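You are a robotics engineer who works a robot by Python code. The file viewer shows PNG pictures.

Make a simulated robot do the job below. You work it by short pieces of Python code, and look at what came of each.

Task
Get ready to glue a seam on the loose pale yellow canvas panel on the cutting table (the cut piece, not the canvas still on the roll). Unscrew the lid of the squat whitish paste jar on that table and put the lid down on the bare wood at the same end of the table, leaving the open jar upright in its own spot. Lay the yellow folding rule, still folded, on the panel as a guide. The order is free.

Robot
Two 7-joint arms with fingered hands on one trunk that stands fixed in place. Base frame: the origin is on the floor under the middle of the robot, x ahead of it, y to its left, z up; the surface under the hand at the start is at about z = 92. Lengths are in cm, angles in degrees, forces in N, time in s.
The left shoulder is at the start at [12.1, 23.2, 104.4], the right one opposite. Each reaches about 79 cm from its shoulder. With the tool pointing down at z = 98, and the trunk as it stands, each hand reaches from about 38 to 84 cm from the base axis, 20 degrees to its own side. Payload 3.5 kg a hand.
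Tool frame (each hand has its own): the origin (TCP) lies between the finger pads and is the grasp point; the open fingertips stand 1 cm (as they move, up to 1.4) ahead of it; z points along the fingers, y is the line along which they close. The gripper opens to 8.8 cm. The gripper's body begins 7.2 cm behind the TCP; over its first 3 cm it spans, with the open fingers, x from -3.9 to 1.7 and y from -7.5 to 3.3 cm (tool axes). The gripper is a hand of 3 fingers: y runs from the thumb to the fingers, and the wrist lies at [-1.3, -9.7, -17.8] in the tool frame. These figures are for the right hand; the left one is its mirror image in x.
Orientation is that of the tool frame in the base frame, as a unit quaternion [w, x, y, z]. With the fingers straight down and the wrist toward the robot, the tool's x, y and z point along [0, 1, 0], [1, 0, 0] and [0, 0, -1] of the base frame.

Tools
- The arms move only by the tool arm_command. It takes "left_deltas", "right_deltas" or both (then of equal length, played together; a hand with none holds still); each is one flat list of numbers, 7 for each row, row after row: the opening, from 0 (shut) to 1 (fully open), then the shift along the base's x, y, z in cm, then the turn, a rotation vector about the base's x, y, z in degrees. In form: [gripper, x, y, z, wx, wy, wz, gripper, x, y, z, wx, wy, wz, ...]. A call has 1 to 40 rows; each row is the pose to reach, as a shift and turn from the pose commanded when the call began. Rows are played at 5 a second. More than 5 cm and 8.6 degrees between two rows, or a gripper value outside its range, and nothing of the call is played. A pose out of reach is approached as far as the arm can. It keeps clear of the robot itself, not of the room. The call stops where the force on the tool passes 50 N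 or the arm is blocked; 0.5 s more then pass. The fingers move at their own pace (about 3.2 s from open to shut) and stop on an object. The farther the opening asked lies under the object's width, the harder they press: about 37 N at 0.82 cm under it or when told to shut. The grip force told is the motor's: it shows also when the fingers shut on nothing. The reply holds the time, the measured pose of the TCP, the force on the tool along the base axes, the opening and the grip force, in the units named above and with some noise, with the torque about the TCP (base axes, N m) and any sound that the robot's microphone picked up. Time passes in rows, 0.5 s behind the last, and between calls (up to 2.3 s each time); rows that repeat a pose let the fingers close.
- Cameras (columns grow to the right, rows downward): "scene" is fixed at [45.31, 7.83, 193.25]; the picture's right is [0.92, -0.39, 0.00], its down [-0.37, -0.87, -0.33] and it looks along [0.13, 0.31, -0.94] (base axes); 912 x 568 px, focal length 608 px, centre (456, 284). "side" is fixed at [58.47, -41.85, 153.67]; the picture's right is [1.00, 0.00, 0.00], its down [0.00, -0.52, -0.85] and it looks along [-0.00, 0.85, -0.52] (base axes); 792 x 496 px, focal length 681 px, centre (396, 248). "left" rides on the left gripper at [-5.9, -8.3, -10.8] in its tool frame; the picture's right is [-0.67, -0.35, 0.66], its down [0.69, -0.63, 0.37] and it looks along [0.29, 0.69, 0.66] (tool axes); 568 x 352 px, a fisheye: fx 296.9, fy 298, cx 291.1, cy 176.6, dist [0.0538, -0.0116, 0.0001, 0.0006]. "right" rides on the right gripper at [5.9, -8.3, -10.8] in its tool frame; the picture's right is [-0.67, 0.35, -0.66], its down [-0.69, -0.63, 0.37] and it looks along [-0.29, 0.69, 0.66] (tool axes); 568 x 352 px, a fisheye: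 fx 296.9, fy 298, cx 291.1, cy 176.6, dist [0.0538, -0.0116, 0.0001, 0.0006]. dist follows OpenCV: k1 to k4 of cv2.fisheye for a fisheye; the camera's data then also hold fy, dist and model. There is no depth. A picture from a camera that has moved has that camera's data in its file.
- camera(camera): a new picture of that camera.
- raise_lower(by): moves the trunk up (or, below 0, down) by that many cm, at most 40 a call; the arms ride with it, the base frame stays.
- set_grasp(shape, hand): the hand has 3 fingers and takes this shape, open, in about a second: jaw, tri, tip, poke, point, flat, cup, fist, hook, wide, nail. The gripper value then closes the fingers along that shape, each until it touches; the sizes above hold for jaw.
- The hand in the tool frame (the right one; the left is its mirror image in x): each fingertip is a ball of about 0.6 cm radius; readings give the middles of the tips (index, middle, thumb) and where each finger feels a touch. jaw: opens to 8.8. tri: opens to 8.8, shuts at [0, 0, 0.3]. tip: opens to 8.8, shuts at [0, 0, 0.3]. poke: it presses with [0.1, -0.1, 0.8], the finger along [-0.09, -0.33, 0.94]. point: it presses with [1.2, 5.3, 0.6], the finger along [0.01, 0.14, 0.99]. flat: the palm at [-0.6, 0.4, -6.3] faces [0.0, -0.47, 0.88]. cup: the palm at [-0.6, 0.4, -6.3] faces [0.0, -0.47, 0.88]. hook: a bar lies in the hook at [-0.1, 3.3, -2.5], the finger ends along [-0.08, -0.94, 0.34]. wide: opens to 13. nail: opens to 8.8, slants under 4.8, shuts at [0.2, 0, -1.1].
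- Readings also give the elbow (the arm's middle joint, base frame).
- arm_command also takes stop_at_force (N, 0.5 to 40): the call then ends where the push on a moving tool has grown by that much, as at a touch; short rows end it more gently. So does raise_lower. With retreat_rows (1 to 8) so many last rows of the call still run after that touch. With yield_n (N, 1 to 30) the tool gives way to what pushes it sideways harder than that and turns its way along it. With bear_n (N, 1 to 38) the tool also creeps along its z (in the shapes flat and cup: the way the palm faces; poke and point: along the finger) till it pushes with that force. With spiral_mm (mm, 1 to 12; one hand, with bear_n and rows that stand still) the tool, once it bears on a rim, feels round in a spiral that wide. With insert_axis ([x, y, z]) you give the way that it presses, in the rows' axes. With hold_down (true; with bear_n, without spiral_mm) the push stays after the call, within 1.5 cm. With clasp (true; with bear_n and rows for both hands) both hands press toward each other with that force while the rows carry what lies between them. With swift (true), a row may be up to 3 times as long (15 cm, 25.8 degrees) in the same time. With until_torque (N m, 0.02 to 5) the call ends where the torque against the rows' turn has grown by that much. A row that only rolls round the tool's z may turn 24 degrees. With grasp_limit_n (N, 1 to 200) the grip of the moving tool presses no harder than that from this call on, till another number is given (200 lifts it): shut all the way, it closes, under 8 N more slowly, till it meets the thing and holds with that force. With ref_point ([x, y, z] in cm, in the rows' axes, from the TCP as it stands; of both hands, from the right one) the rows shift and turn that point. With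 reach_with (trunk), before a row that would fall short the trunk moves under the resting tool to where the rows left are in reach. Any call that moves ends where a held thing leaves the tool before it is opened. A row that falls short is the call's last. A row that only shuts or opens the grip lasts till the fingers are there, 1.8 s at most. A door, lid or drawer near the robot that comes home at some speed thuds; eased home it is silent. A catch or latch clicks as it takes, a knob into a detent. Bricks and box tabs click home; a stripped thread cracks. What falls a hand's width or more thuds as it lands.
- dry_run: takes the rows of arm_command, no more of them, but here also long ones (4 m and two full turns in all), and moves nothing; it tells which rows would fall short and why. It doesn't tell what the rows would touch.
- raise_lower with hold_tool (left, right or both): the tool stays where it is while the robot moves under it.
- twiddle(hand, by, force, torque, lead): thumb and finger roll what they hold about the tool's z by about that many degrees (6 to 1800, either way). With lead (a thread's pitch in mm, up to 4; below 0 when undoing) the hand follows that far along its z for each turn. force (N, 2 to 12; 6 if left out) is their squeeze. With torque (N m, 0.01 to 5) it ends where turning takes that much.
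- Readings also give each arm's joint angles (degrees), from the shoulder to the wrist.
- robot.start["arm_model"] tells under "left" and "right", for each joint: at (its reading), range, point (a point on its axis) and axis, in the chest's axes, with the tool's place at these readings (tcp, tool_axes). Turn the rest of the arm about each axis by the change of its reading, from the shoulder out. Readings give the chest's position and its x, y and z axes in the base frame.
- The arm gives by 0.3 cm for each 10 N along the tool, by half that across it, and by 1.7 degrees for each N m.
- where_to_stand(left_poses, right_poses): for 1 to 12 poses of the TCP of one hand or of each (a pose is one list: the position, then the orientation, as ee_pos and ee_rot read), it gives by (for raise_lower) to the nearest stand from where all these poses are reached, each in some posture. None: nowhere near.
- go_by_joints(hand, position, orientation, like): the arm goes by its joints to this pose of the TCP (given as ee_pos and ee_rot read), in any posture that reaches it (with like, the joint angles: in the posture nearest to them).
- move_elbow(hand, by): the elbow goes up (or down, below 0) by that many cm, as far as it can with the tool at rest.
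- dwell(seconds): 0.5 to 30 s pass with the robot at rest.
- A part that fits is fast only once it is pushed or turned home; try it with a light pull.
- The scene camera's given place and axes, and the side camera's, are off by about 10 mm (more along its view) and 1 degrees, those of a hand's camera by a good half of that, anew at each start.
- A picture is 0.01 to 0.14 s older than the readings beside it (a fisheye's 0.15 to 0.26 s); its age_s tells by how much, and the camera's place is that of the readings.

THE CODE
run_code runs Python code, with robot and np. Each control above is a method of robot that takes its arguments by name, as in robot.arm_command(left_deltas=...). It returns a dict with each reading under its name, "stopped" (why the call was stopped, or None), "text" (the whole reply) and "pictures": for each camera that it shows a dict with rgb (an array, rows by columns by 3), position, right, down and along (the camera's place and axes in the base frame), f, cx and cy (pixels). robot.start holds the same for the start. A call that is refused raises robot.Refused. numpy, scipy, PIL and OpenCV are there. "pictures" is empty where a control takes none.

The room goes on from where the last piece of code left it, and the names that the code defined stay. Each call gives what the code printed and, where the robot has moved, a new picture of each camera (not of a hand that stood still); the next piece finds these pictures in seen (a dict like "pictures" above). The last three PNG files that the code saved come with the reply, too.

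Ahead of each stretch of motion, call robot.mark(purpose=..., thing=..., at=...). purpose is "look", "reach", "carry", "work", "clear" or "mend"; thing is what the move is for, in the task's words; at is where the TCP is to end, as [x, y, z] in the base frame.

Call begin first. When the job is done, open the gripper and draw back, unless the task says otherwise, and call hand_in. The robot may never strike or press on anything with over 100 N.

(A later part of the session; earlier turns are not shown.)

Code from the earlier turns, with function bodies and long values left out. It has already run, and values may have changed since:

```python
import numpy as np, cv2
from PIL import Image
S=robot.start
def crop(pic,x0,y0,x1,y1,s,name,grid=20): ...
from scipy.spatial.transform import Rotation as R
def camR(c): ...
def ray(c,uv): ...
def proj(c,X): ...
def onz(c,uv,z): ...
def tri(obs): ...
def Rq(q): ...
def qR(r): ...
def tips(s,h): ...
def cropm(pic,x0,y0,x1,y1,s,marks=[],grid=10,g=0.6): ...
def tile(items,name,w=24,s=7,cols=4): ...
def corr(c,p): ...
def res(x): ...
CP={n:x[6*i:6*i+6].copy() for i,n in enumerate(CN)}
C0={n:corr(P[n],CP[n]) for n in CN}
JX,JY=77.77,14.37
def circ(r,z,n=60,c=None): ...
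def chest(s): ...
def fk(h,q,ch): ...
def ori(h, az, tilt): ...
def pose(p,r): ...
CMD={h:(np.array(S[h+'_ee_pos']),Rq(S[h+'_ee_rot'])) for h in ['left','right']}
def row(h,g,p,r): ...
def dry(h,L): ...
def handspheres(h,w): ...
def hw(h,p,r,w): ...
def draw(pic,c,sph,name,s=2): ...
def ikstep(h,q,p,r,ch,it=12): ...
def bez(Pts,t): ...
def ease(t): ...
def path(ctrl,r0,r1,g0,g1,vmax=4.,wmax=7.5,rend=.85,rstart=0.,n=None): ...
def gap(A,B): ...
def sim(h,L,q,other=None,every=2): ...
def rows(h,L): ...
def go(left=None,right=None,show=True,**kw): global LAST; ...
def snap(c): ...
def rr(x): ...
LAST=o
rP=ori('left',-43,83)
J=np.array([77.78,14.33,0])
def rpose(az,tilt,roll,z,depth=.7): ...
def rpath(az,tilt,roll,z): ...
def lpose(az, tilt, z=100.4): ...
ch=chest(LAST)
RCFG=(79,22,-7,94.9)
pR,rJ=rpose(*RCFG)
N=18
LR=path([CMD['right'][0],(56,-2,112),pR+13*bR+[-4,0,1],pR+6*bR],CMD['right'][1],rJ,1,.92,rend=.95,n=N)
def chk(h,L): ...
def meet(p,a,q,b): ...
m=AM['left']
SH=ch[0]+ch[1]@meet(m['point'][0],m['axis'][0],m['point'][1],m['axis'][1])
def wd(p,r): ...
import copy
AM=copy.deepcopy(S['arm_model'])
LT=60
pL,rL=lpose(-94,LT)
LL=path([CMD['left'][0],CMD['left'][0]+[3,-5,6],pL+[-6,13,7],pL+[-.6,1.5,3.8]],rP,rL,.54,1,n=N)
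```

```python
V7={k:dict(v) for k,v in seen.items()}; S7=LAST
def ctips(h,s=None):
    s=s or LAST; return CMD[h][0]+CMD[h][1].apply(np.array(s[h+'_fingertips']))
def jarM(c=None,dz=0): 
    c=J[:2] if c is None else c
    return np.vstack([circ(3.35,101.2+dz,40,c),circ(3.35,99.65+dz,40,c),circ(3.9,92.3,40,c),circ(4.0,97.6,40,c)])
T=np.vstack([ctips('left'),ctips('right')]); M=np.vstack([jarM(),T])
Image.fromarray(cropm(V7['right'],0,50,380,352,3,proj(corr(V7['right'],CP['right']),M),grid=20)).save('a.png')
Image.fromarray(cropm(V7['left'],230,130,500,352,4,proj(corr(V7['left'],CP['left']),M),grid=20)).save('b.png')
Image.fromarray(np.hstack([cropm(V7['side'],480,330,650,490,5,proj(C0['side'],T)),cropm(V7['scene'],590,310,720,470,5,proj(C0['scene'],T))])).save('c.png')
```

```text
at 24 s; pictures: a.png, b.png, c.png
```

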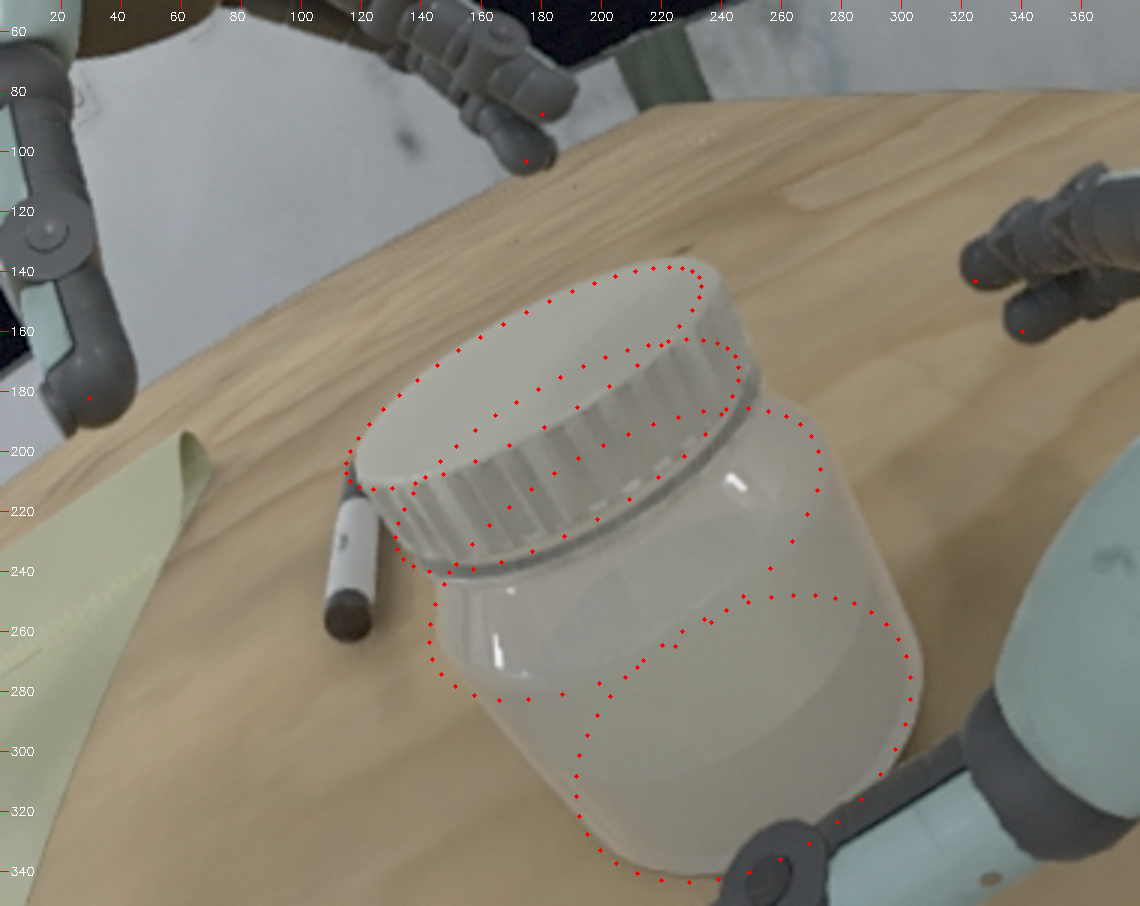

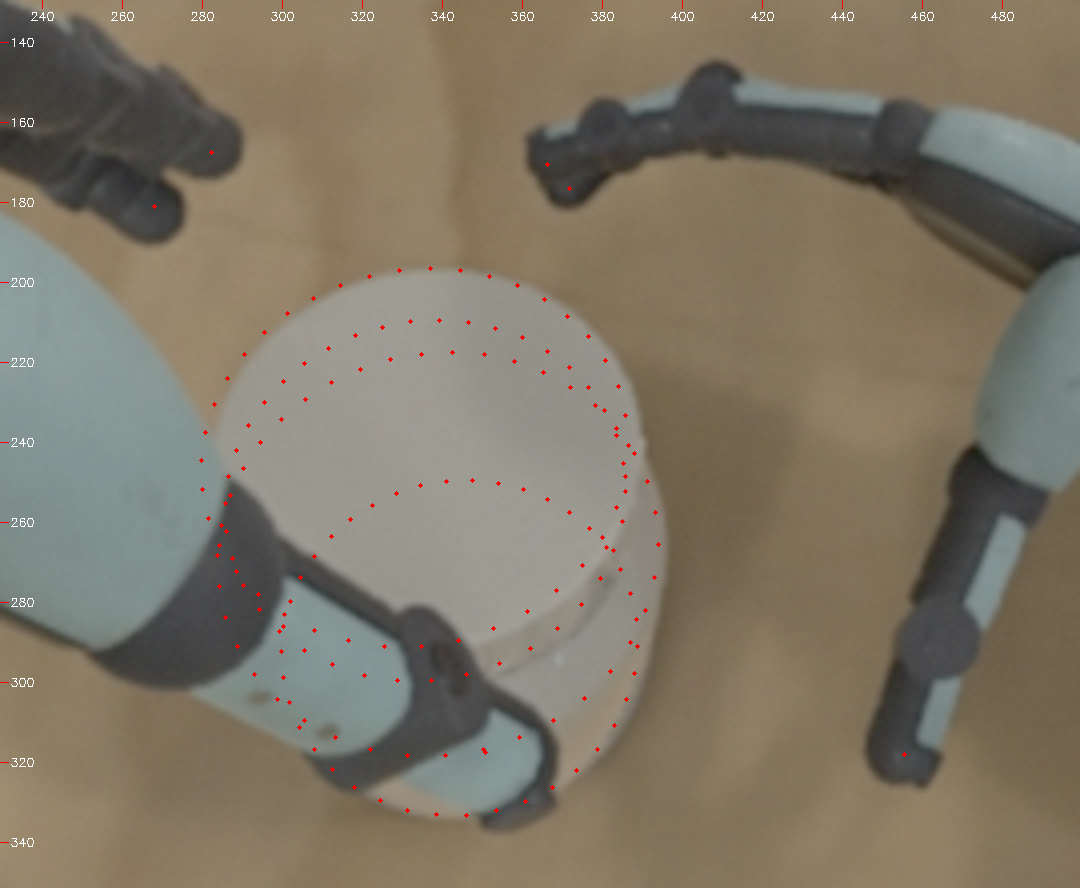

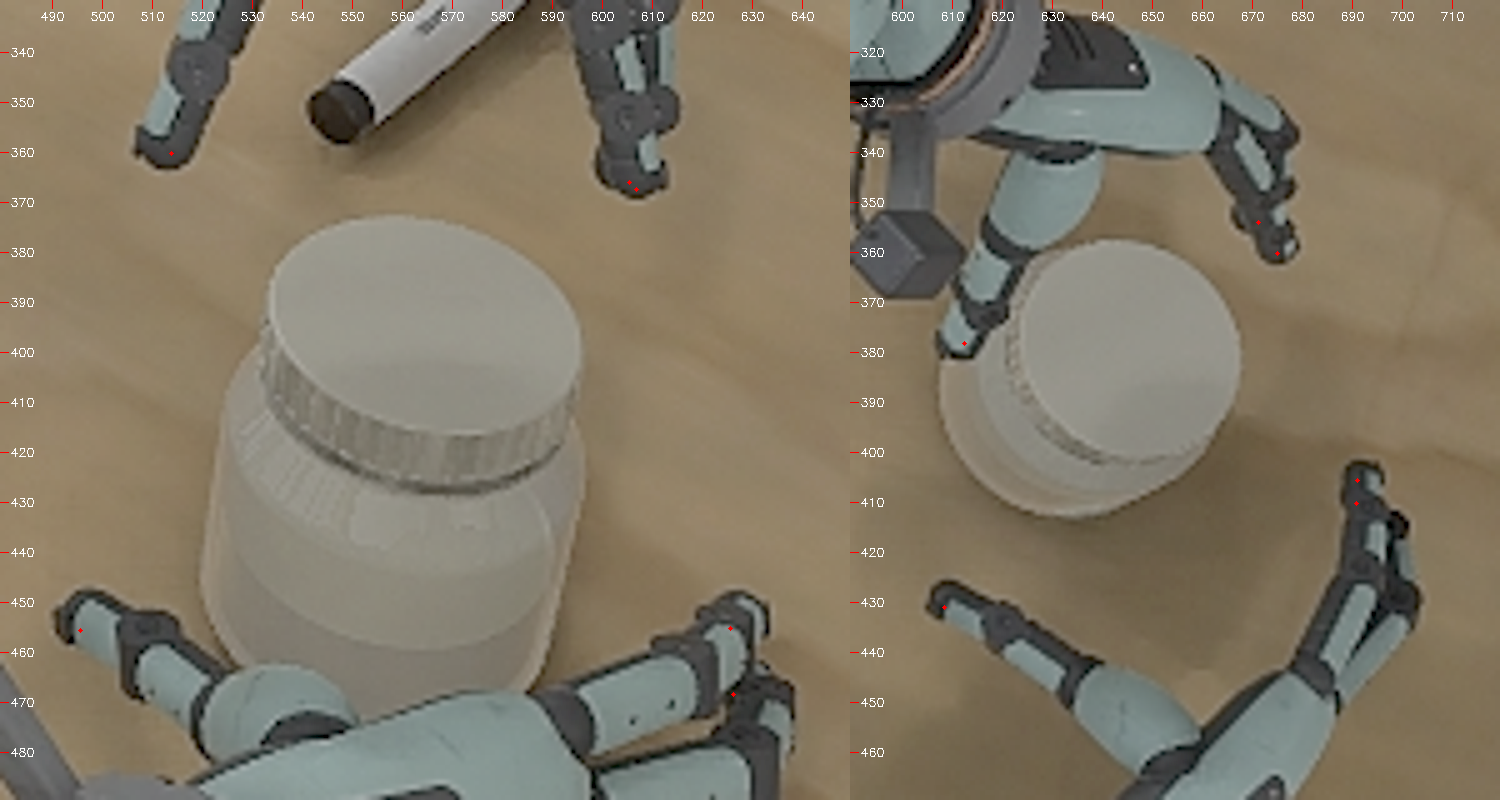

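```python
J=np.array([77.8,14.26,0]); pR,rJ=rpose(*RCFG)
J=np.array([77.88,14.24,0]); ZL=100.3; pL,rL=lpose(-94,LT,ZL)
LR=path([CMD['right'][0],pR],rJ,rJ,.92,.88,n=5)
LL=path([CMD['left'][0],pL+[0,.3,1.6],pL],rL,rL,1,1,n=5)
o=go(left=LL,right=LR)
```

```text
STOP None
clock: 25.8
left_ee_pos: [77.87, 14.11, 100.74]
left_ee_rot: [0.175, 0.707, 0.659, -0.188]
left_wrist_force: [0.8, -0.1, -0.5]
left_wrist_torque: [0.02, 0.03, -0.02]
left_width: 8.58
left_gripper_force: 0.0
left_shape: jaw
left_fingertips: [[-0.52, 4.86, 0.22], [0.86, 5.07, 0.33], [-0.05, -5.03, 0.06]]
left_joint angles: [104.0, 40.2, -42.9, 38.4, 105.4, -79.5, 45.5]
left_elbow: [41.39, 30.04, 106.86]
right_ee_pos: [78.18, 14.87, 94.88]
right_ee_rot: [-0.329, 0.607, 0.566, 0.45]
right_wrist_force: [0.3, -0.1, 0.4]
right_wrist_torque: [0.01, 0.02, -0.02]
right_width: 11.34
right_gripper_force: 0.0
right_shape: wide
right_fingertips: [[0.51, 6.2, -0.58], [-0.9, 6.36, -0.49], [0.02, -6.34, -0.61]]
right_joint angles: [102.8, 14.3, -68.8, 34.5, -99.1, 13.3, -114.0]
right_elbow: [41.58, -16.88, 101.09]
left joints allow a turn about the tool's z of: [20.0, -30.0]
right joints allow a turn about the tool's z of: [30.0, 0.0]
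trunk travel left (down, up): [-12.1, 33.4]
chest position: [6.37, 0.12, 103.03]
chest axes: [[0.9548, -0.0002, -0.2972], [0.0, 1.0, -0.0008], [0.2972, 0.0008, 0.9548]]
at 26 s; pictures: scene, right, left, side
```

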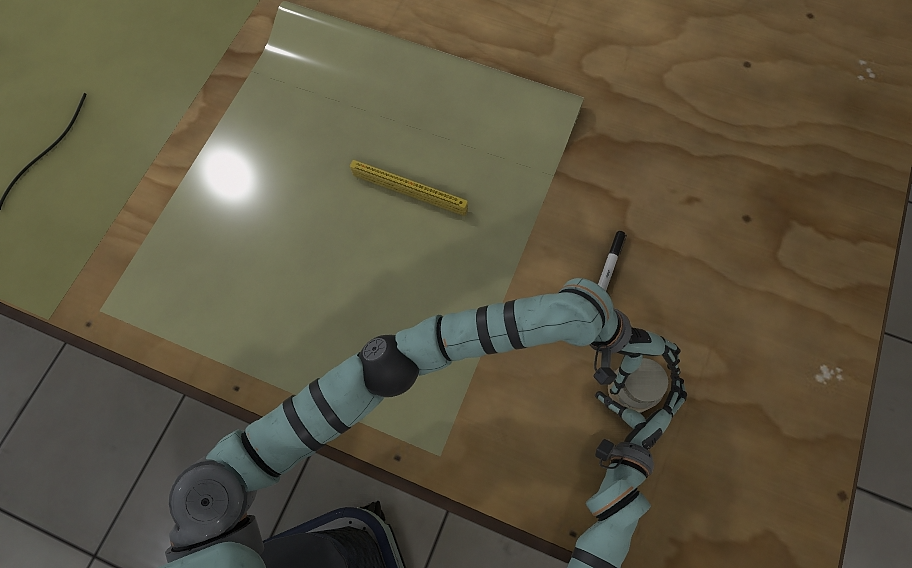

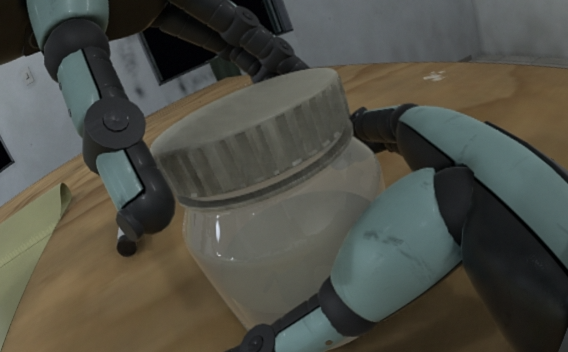

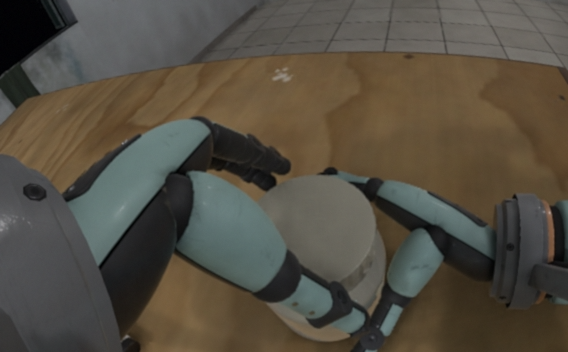

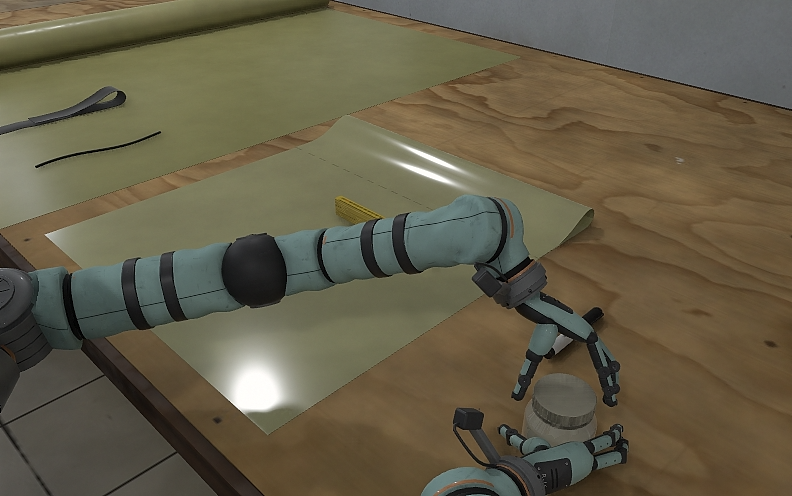

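```python
V8={k:dict(v) for k,v in seen.items()}
pR=pR+[-.35,.07,0]
o=go(right=[(.8,pR,rJ),(0,pR,rJ)],grasp_limit_n=25)
def zoom(name='z.png'):
    V={c:snap(c) for c in ['side','scene']}
    Image.fromarray(np.hstack([cropm(V['side'],440,320,650,496,4,proj(C0['side'],circ(3.35,101.2,24,(JX,JY))),grid=20),cropm(V['scene'],570,300,710,476,4,proj(C0['scene'],circ(3.35,101.2,24,(JX,JY))),grid=20)])).save(name)
zoom()
```

```text
STOP None
clock: 28.4
left_ee_pos: [77.88, 14.08, 100.74]
left_ee_rot: [0.175, 0.707, 0.659, -0.188]
left_wrist_force: [0.1, -0.4, 0.7]
left_wrist_torque: [-0.04, -0.01, 0.0]
left_width: 8.58
left_gripper_force: 0.0
left_shape: jaw
left_fingertips: [[-0.52, 4.86, 0.22], [0.86, 5.07, 0.33], [-0.05, -5.03, 0.06]]
left_joint angles: [104.1, 40.1, -42.9, 38.3, 105.4, -79.5, 45.5]
left_elbow: [41.5, 30.02, 106.71]
right_ee_pos: [77.81, 14.79, 94.88]
right_ee_rot: [-0.329, 0.606, 0.566, 0.451]
right_wrist_force: [1.0, 0.1, 1.2]
right_wrist_torque: [0.07, 0.03, -0.01]
right_width: 7.34
right_gripper_force: 25.2
right_shape: wide
right_fingertips: [[0.49, 4.78, 0.04], [-0.96, 4.18, 0.26], [0.03, -4.22, 0.32]]
right_touch: [[0.82, 3.69, -3.6], [-0.91, 3.95, 0.29], [0.13, -3.4, -2.33]]
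right_joint angles: [102.9, 15.6, -70.7, 37.3, -105.9, 12.7, -104.8]
right_elbow: [41.82, -17.46, 101.1]
right joints allow a turn about the tool's z of: [30.0, 0.0]
trunk travel left (down, up): [-12.1, 33.4]
chest position: [6.37, 0.12, 103.03]
chest axes: [[0.9548, -0.0002, -0.2972], [0.0, 1.0, -0.0007], [0.2972, 0.0007, 0.9548]]
at 28 s; pictures: scene, right, side, z.png
```

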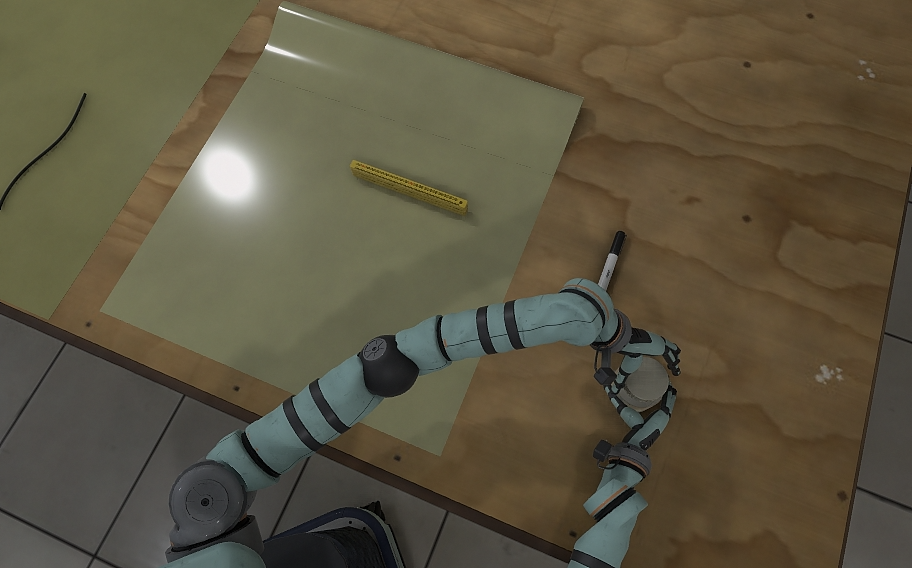

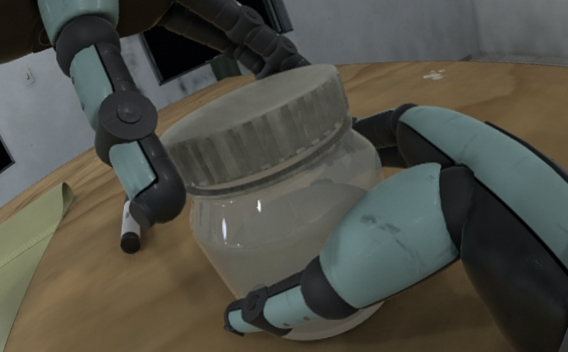

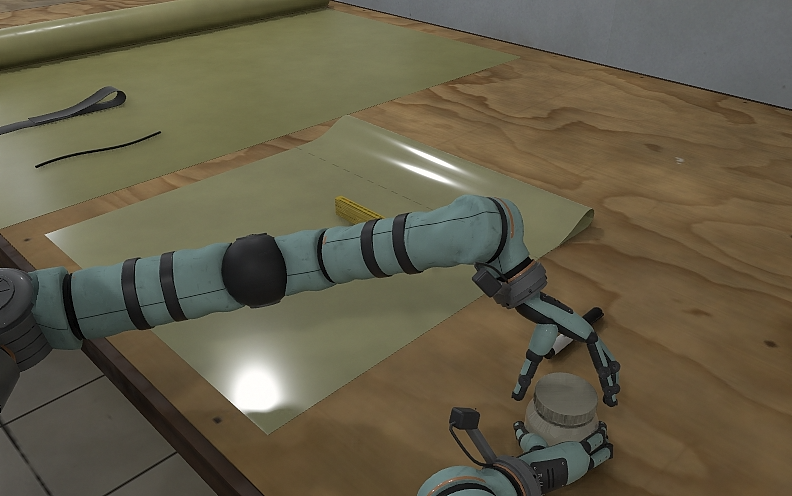

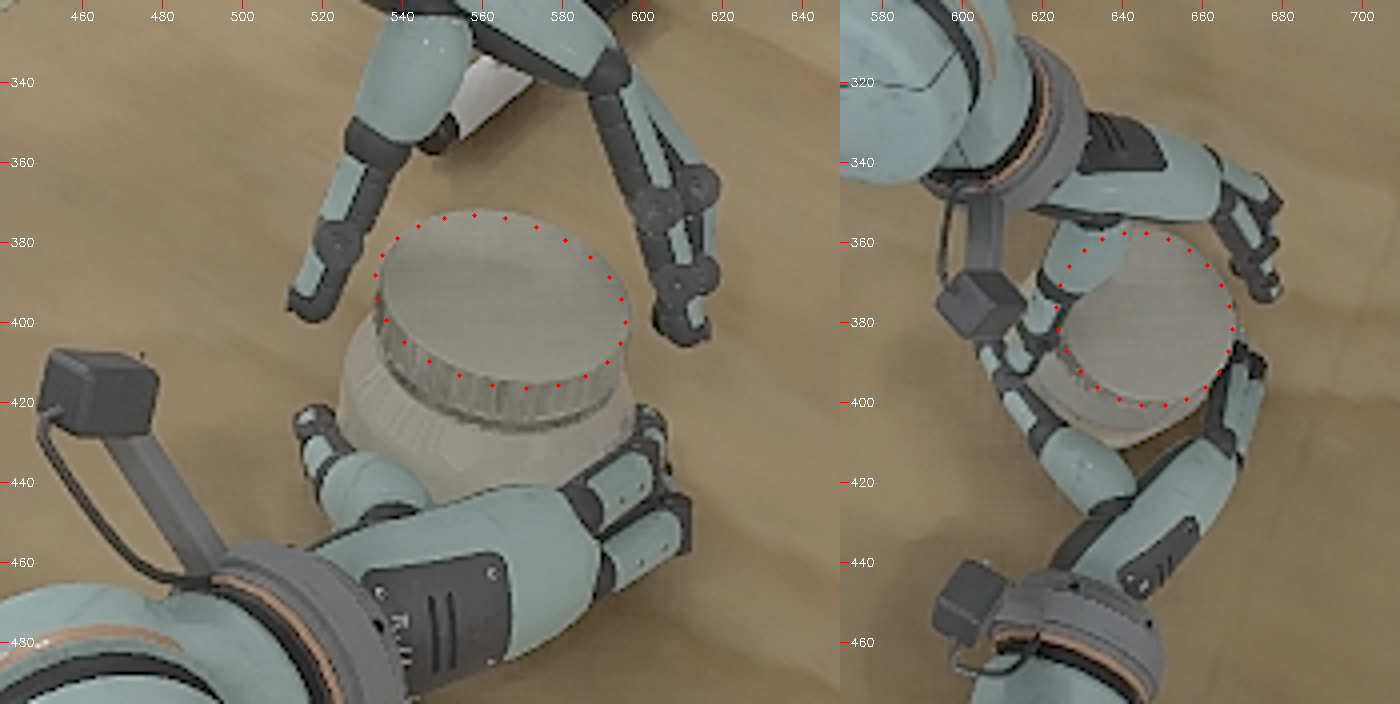

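```python
V9={c:snap(c) for c in ['left','right']}
cl=corr(V9['left'],CP['left'])
M=np.vstack([circ(3.35,101.2,40,(77.9,14.32)),tips(LAST,'left')])
Image.fromarray(cropm(V9['left'],230,130,420,352,5,proj(cl,M),grid=20)).save('a.png')
M=np.vstack([jarM((78.0,14.3)),tips(LAST,'left')])
Image.fromarray(cropm(V9['right'],80,20,420,352,3,proj(corr(V9['right'],CP['right']),M),grid=20)).save('b.png')
```

```text
at 28 s; pictures: a.png, b.png
```

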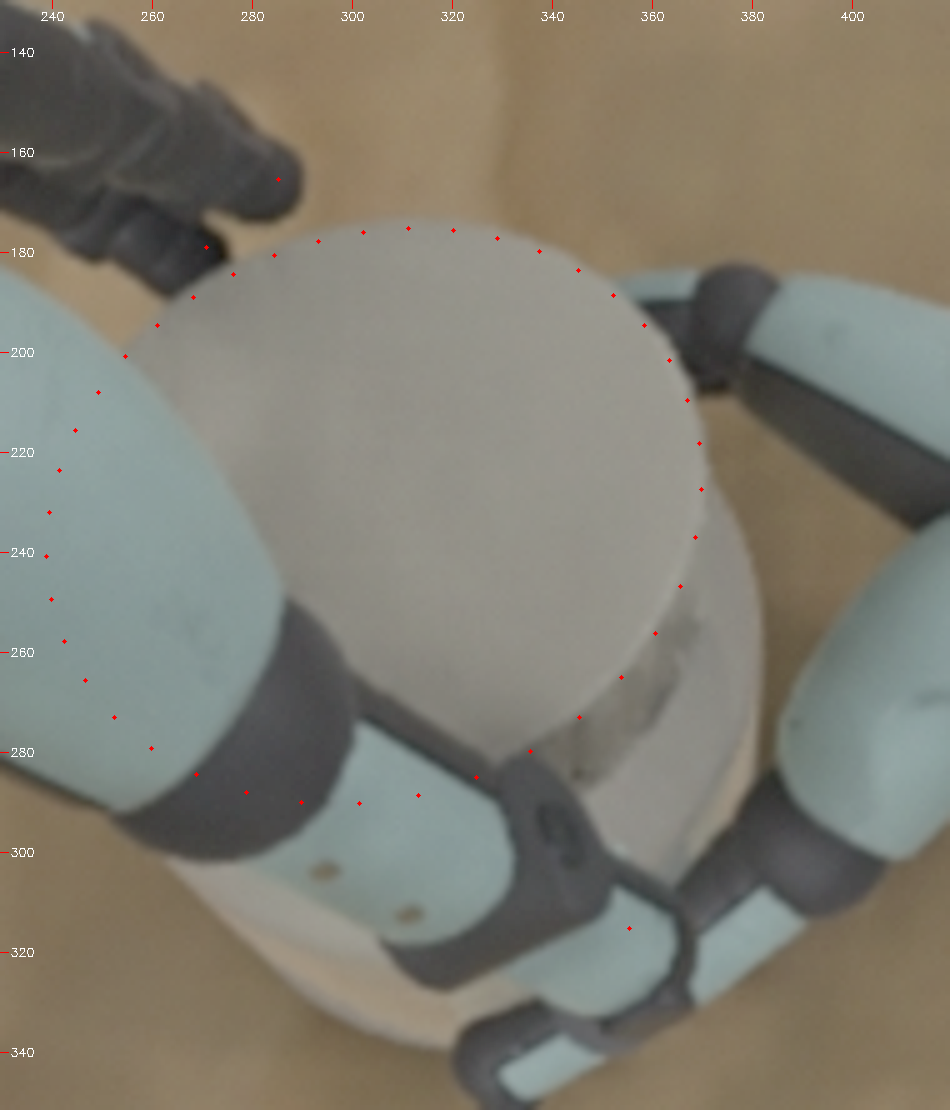

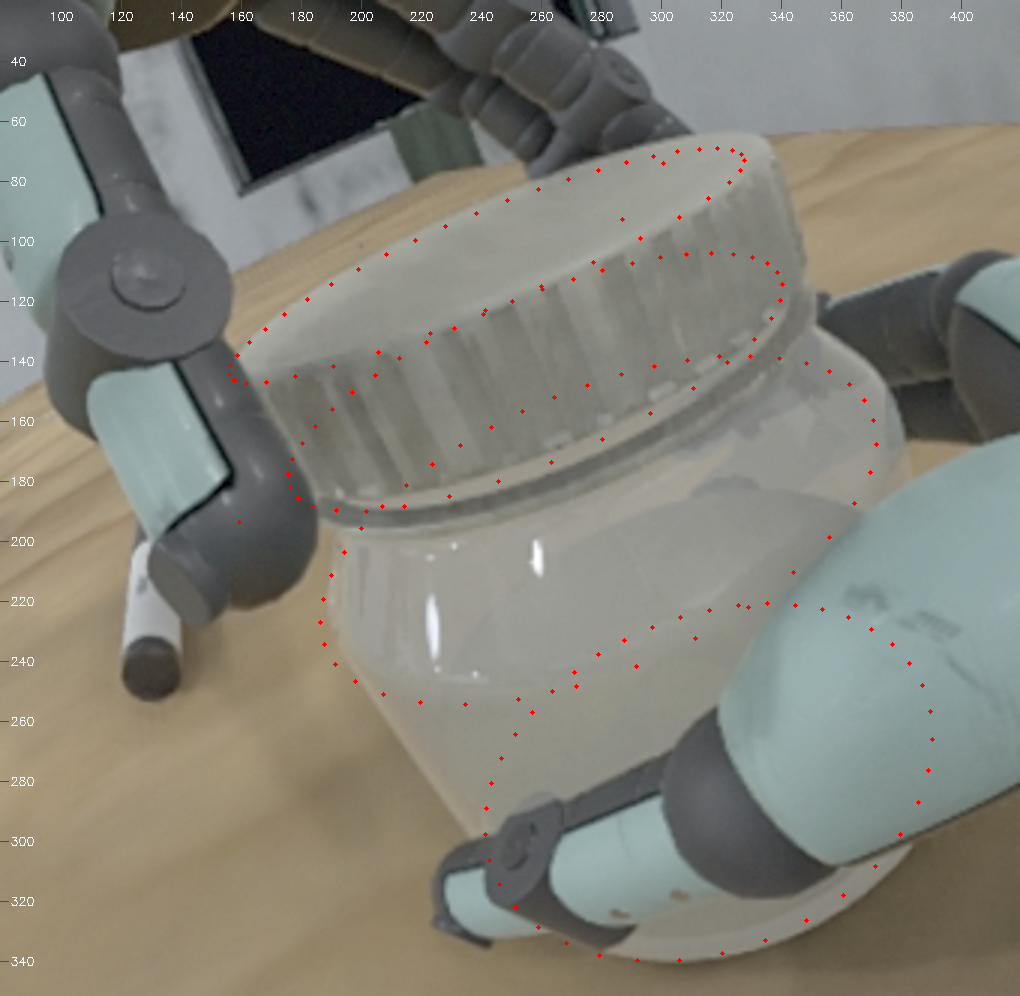

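```python
J=np.array([77.98,14.45,0]); ZL=100.35; pL,rL=lpose(-94,LT,ZL)
robot.mark(purpose='reach',thing='lid of the paste jar',at=pL.tolist())
o=go(left=[(.9,pL,rL),(0,pL,rL)],grasp_limit_n=25)
def touches(h):
    t=LAST.get(h+'_touch')
    if not t: return None
    out=[]
    for x in t:
        if x is None or len(x)!=3: out.append(None); continue
        w=np.array(LAST[h+'_ee_pos'])+Rq(LAST[h+'_ee_rot']).apply(x)-J
        out.append((round(float(np.hypot(w[0],w[1])),2),round(float(np.degrees(np.arctan2(w[1],w[0])))),round(float(w[2]),2)))
    return out
print(touches('left'),touches('right')); zoom()
```

```text
STOP None
clock: 30.3
left_ee_pos: [77.89, 14.47, 100.84]
left_ee_rot: [0.175, 0.707, 0.659, -0.188]
left_wrist_force: [-1.4, -1.6, -0.2]
left_wrist_torque: [-0.02, 0.01, 0.05]
left_width: 6.24
left_gripper_force: 24.9
left_shape: jaw
left_fingertips: [[-0.53, 3.72, 0.41], [0.95, 3.73, 0.31], [-0.12, -3.51, 0.34]]
left_touch: [[-0.49, 3.38, 0.31], [0.94, 3.22, 0.31], [0.02, -3.25, 0.18]]
left_joint angles: [104.3, 40.0, -42.8, 37.5, 105.5, -79.7, 44.9]
left_elbow: [41.44, 30.14, 107.11]
right_ee_pos: [77.8, 14.84, 94.91]
right_ee_rot: [-0.331, 0.606, 0.566, 0.45]
right_wrist_force: [2.1, 0.7, 2.9]
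right_wrist_torque: [0.05, 0.07, -0.01]
right_width: 7.33
right_gripper_force: 25.1
right_shape: wide
right_fingertips: [[0.49, 4.78, 0.04], [-0.96, 4.18, 0.26], [0.03, -4.22, 0.32]]
right_touch: [[0.88, 3.63, -3.68], [-0.92, 3.82, 0.28], [0.06, -3.41, -2.26]]
right_joint angles: [103.0, 15.4, -70.6, 37.0, -105.3, 12.9, -105.5]
right_elbow: [41.55, -17.72, 101.36]
left joints allow a turn about the tool's z of: [20.0, -30.0]
trunk travel left (down, up): [-12.1, 33.4]
chest position: [6.36, 0.11, 103.03]
chest axes: [[0.9549, -0.0002, -0.2971], [0.0, 1.0, -0.0007], [0.2971, 0.0007, 0.9549]]
[(3.34, -14, 100.81), (3.2, 8, 100.1), (3.34, 177, 100.67)] [(4.15, -49, 97.5), (3.68, -4, 94.37), (4.1, -163, 95.45)]
at 30 s; pictures: scene, left, side, z.png
```

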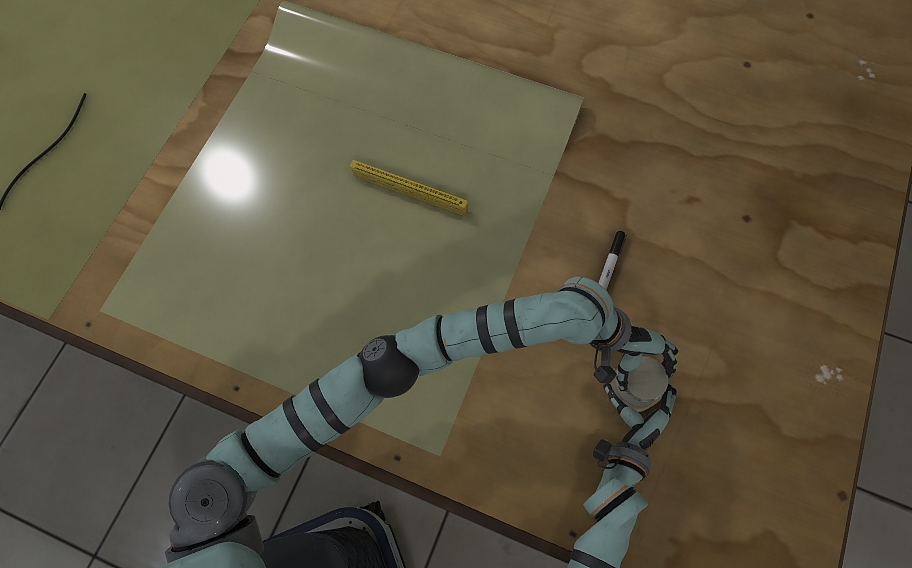

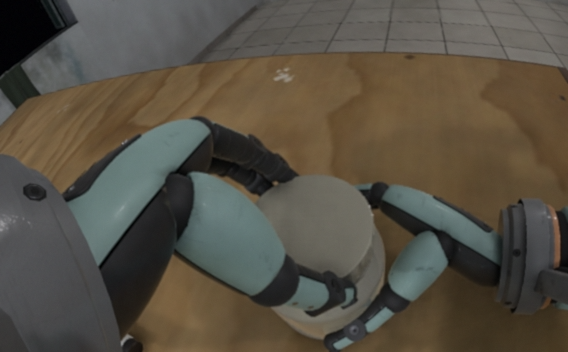

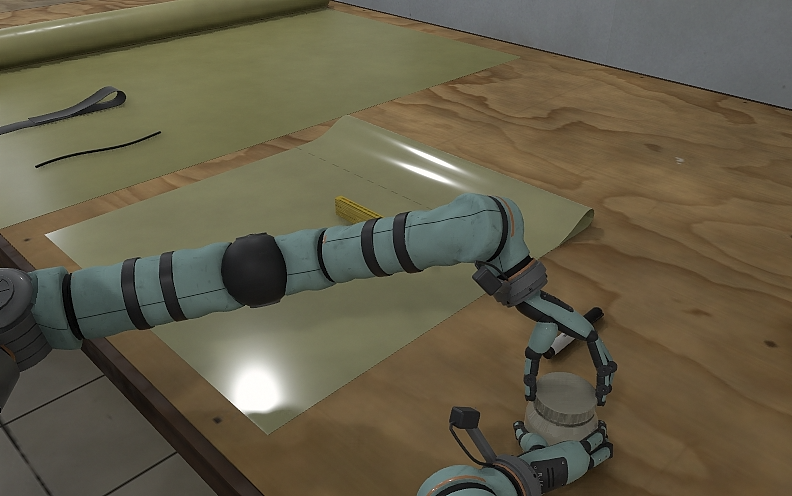

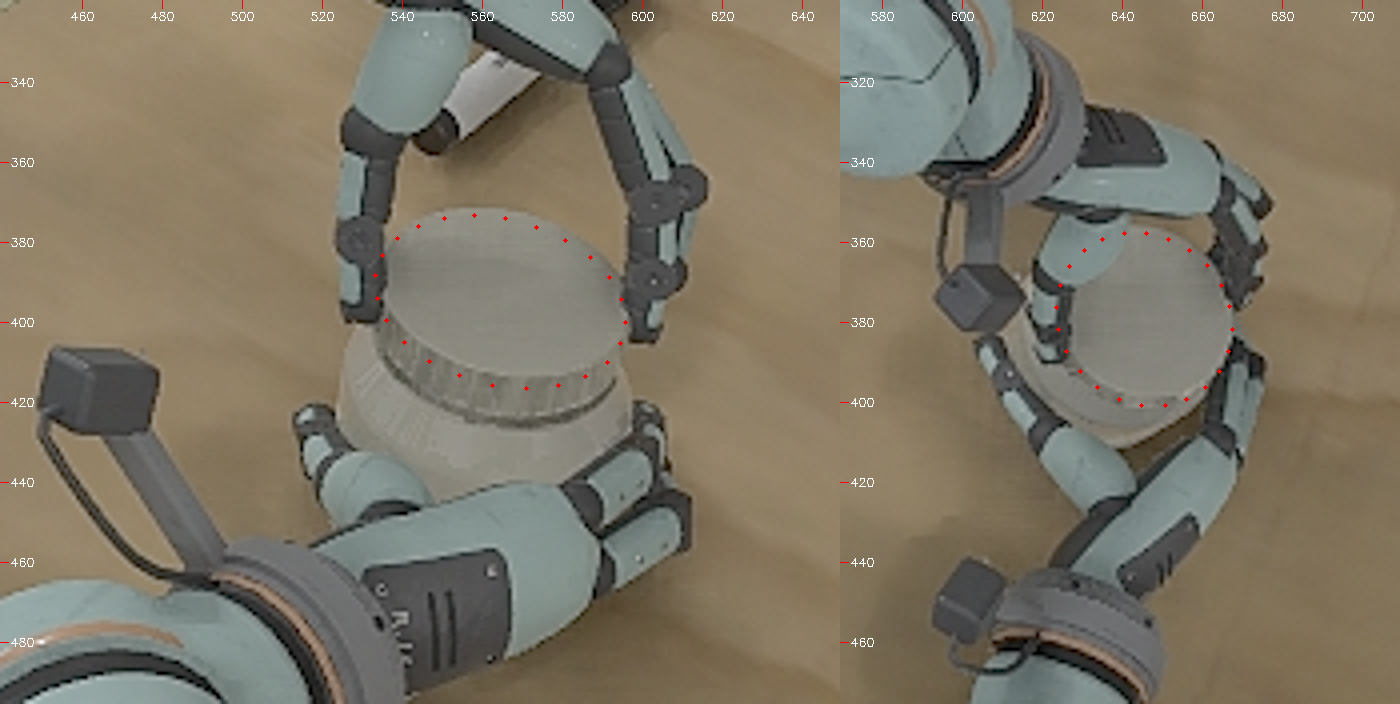

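```python
V10={c:snap(c) for c in ['left','right']}
robot.mark(purpose='work',thing='lid of the paste jar',at=lpose(-10,LT,ZL)[0].tolist())
o=go(left=[(0,)+lpose(a,LT,ZL+(a+94)*.001) for a in (-92,-89,-86,-82,-78,-73,-68,-64)],until_torque=2.0)
print(touches('left'),touches('right'))
V11={c:snap(c) for c in ['left','right']}
Image.fromarray(np.hstack([cropm(V['right'],130,30,410,350,3,grid=20) for V in (V10,V11)])).save('b.png')
```

```text
STOP None
clock: 32.8
left_ee_pos: [77.65, 14.48, 100.76]
left_ee_rot: [0.217, 0.526, 0.81, -0.14]
left_wrist_force: [-4.8, 0.4, 0.6]
left_wrist_torque: [0.05, -0.04, -0.89]
left_width: 6.06
left_gripper_force: 25.1
left_shape: jaw
left_fingertips: [[-0.64, 3.43, 0.41], [0.93, 3.53, 0.32], [0.11, -3.8, 0.24]]
left_touch: [[-0.48, 3.27, 0.2], [0.96, 3.08, 0.36], [0.05, -3.5, 0.07]]
left_joint angles: [103.7, 47.4, -56.3, 61.3, 86.7, -78.1, 94.1]
left_elbow: [40.24, 33.27, 107.51]
right_ee_pos: [77.18, 14.81, 94.81]
right_ee_rot: [-0.339, 0.6, 0.574, 0.443]
right_wrist_force: [3.6, -0.6, 0.4]
right_wrist_torque: [0.1, 0.25, 0.92]
right_width: 7.61
right_gripper_force: 24.9
right_shape: wide
right_fingertips: [[0.36, 4.74, 0.06], [-0.79, 4.3, 0.45], [0.02, -4.12, 0.37]]
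right_touch: [[0.85, 3.85, -3.01], [-0.83, 3.99, 0.41], [0.0, -3.7, -0.53]]
right_joint angles: [101.9, 16.6, -69.8, 39.1, -100.5, 13.4, -111.3]
right_elbow: [42.03, -18.06, 101.15]
left joints allow a turn about the tool's z of: [80.0, -40.0]
trunk travel left (down, up): [-12.1, 33.4]
chest position: [6.27, 0.04, 103.33]
chest axes: [[0.9557, -0.0003, -0.2944], [0.0, 1.0, -0.0009], [0.2944, 0.0009, 0.9557]]
[(3.0, 17, 100.83), (2.91, 40, 99.97), (3.79, -159, 100.67)] [(3.56, -45, 97.12), (3.24, -1, 94.3), (4.54, 176, 94.63)]
at 33 s; pictures: scene, right, left, side, b.png
```

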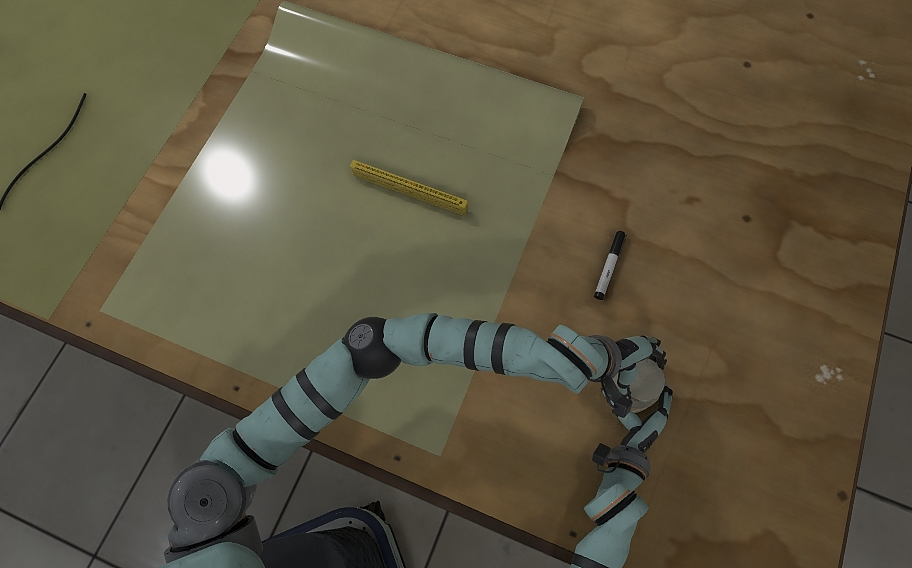

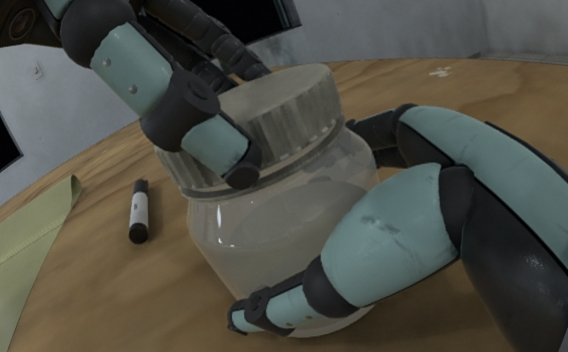

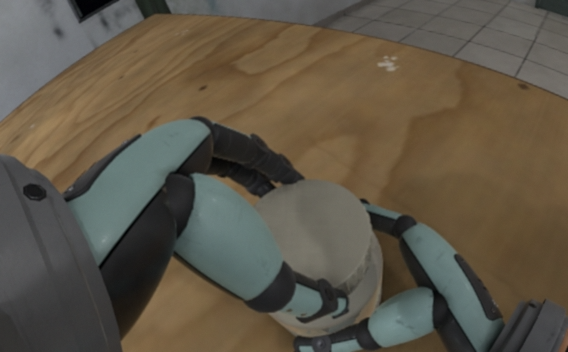

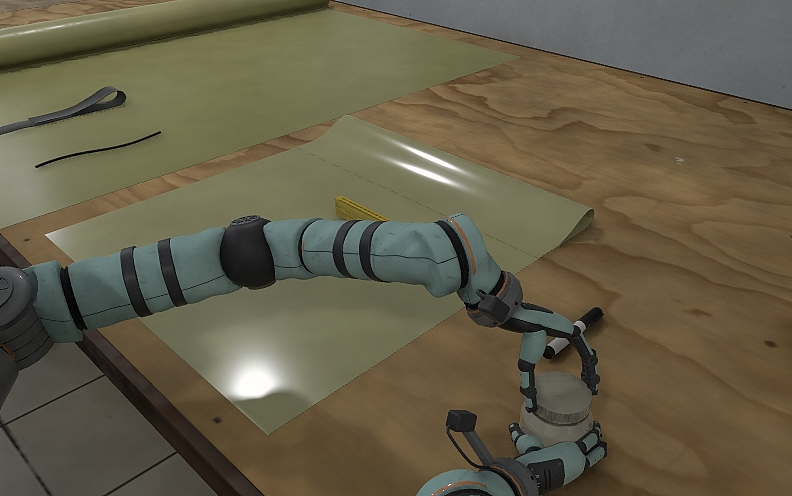

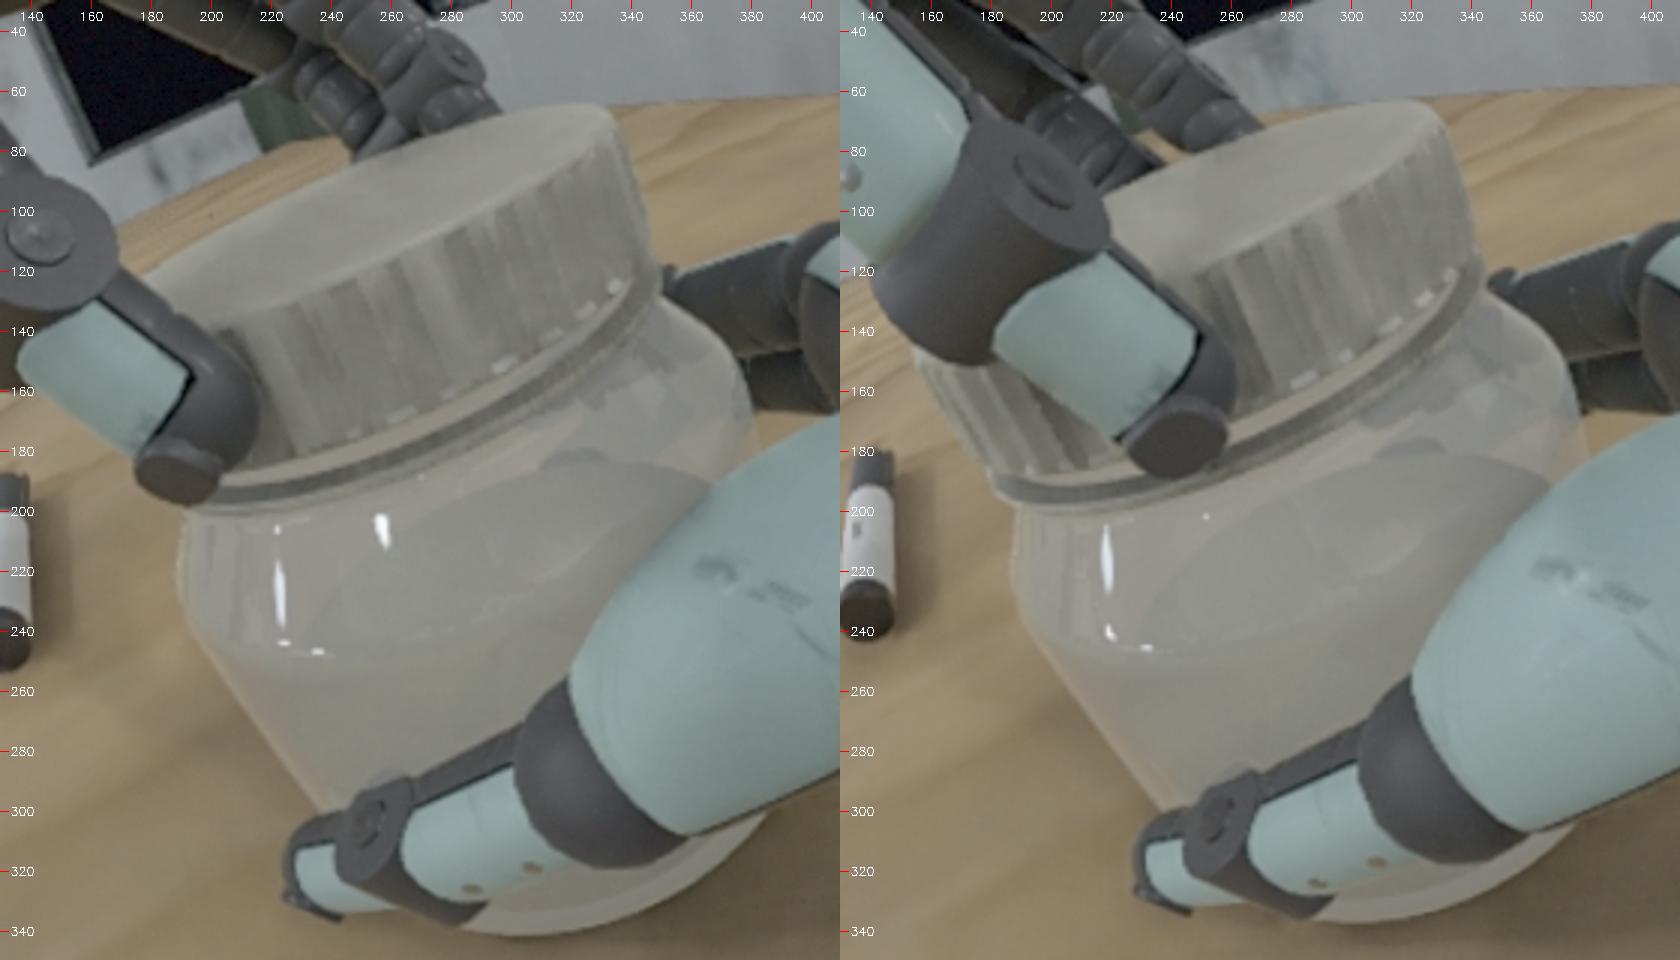

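```python
def enh(pic,x0,y0,x1,y1,s,k=7,sig=6):
    g=pic['rgb'].astype(np.float32).mean(2); g=cv2.GaussianBlur(g,(0,0),.7); h=g-cv2.GaussianBlur(g,(0,0),sig)
    a=np.clip(128+k*h[y0:y1,x0:x1],0,255).astype(np.uint8); return cv2.resize(a,None,fx=s,fy=s,interpolation=cv2.INTER_CUBIC)
Image.fromarray(np.hstack([enh(V['right'],170,60,390,350,4,k=14) for V in (V10,V11)])).save('a.png')
Image.fromarray(np.hstack([enh(V['left'],300,220,400,350,6,k=14) for V in (V10,V11)])).save('b.png')
```

```text
at 33 s; pictures: a.png, b.png
```

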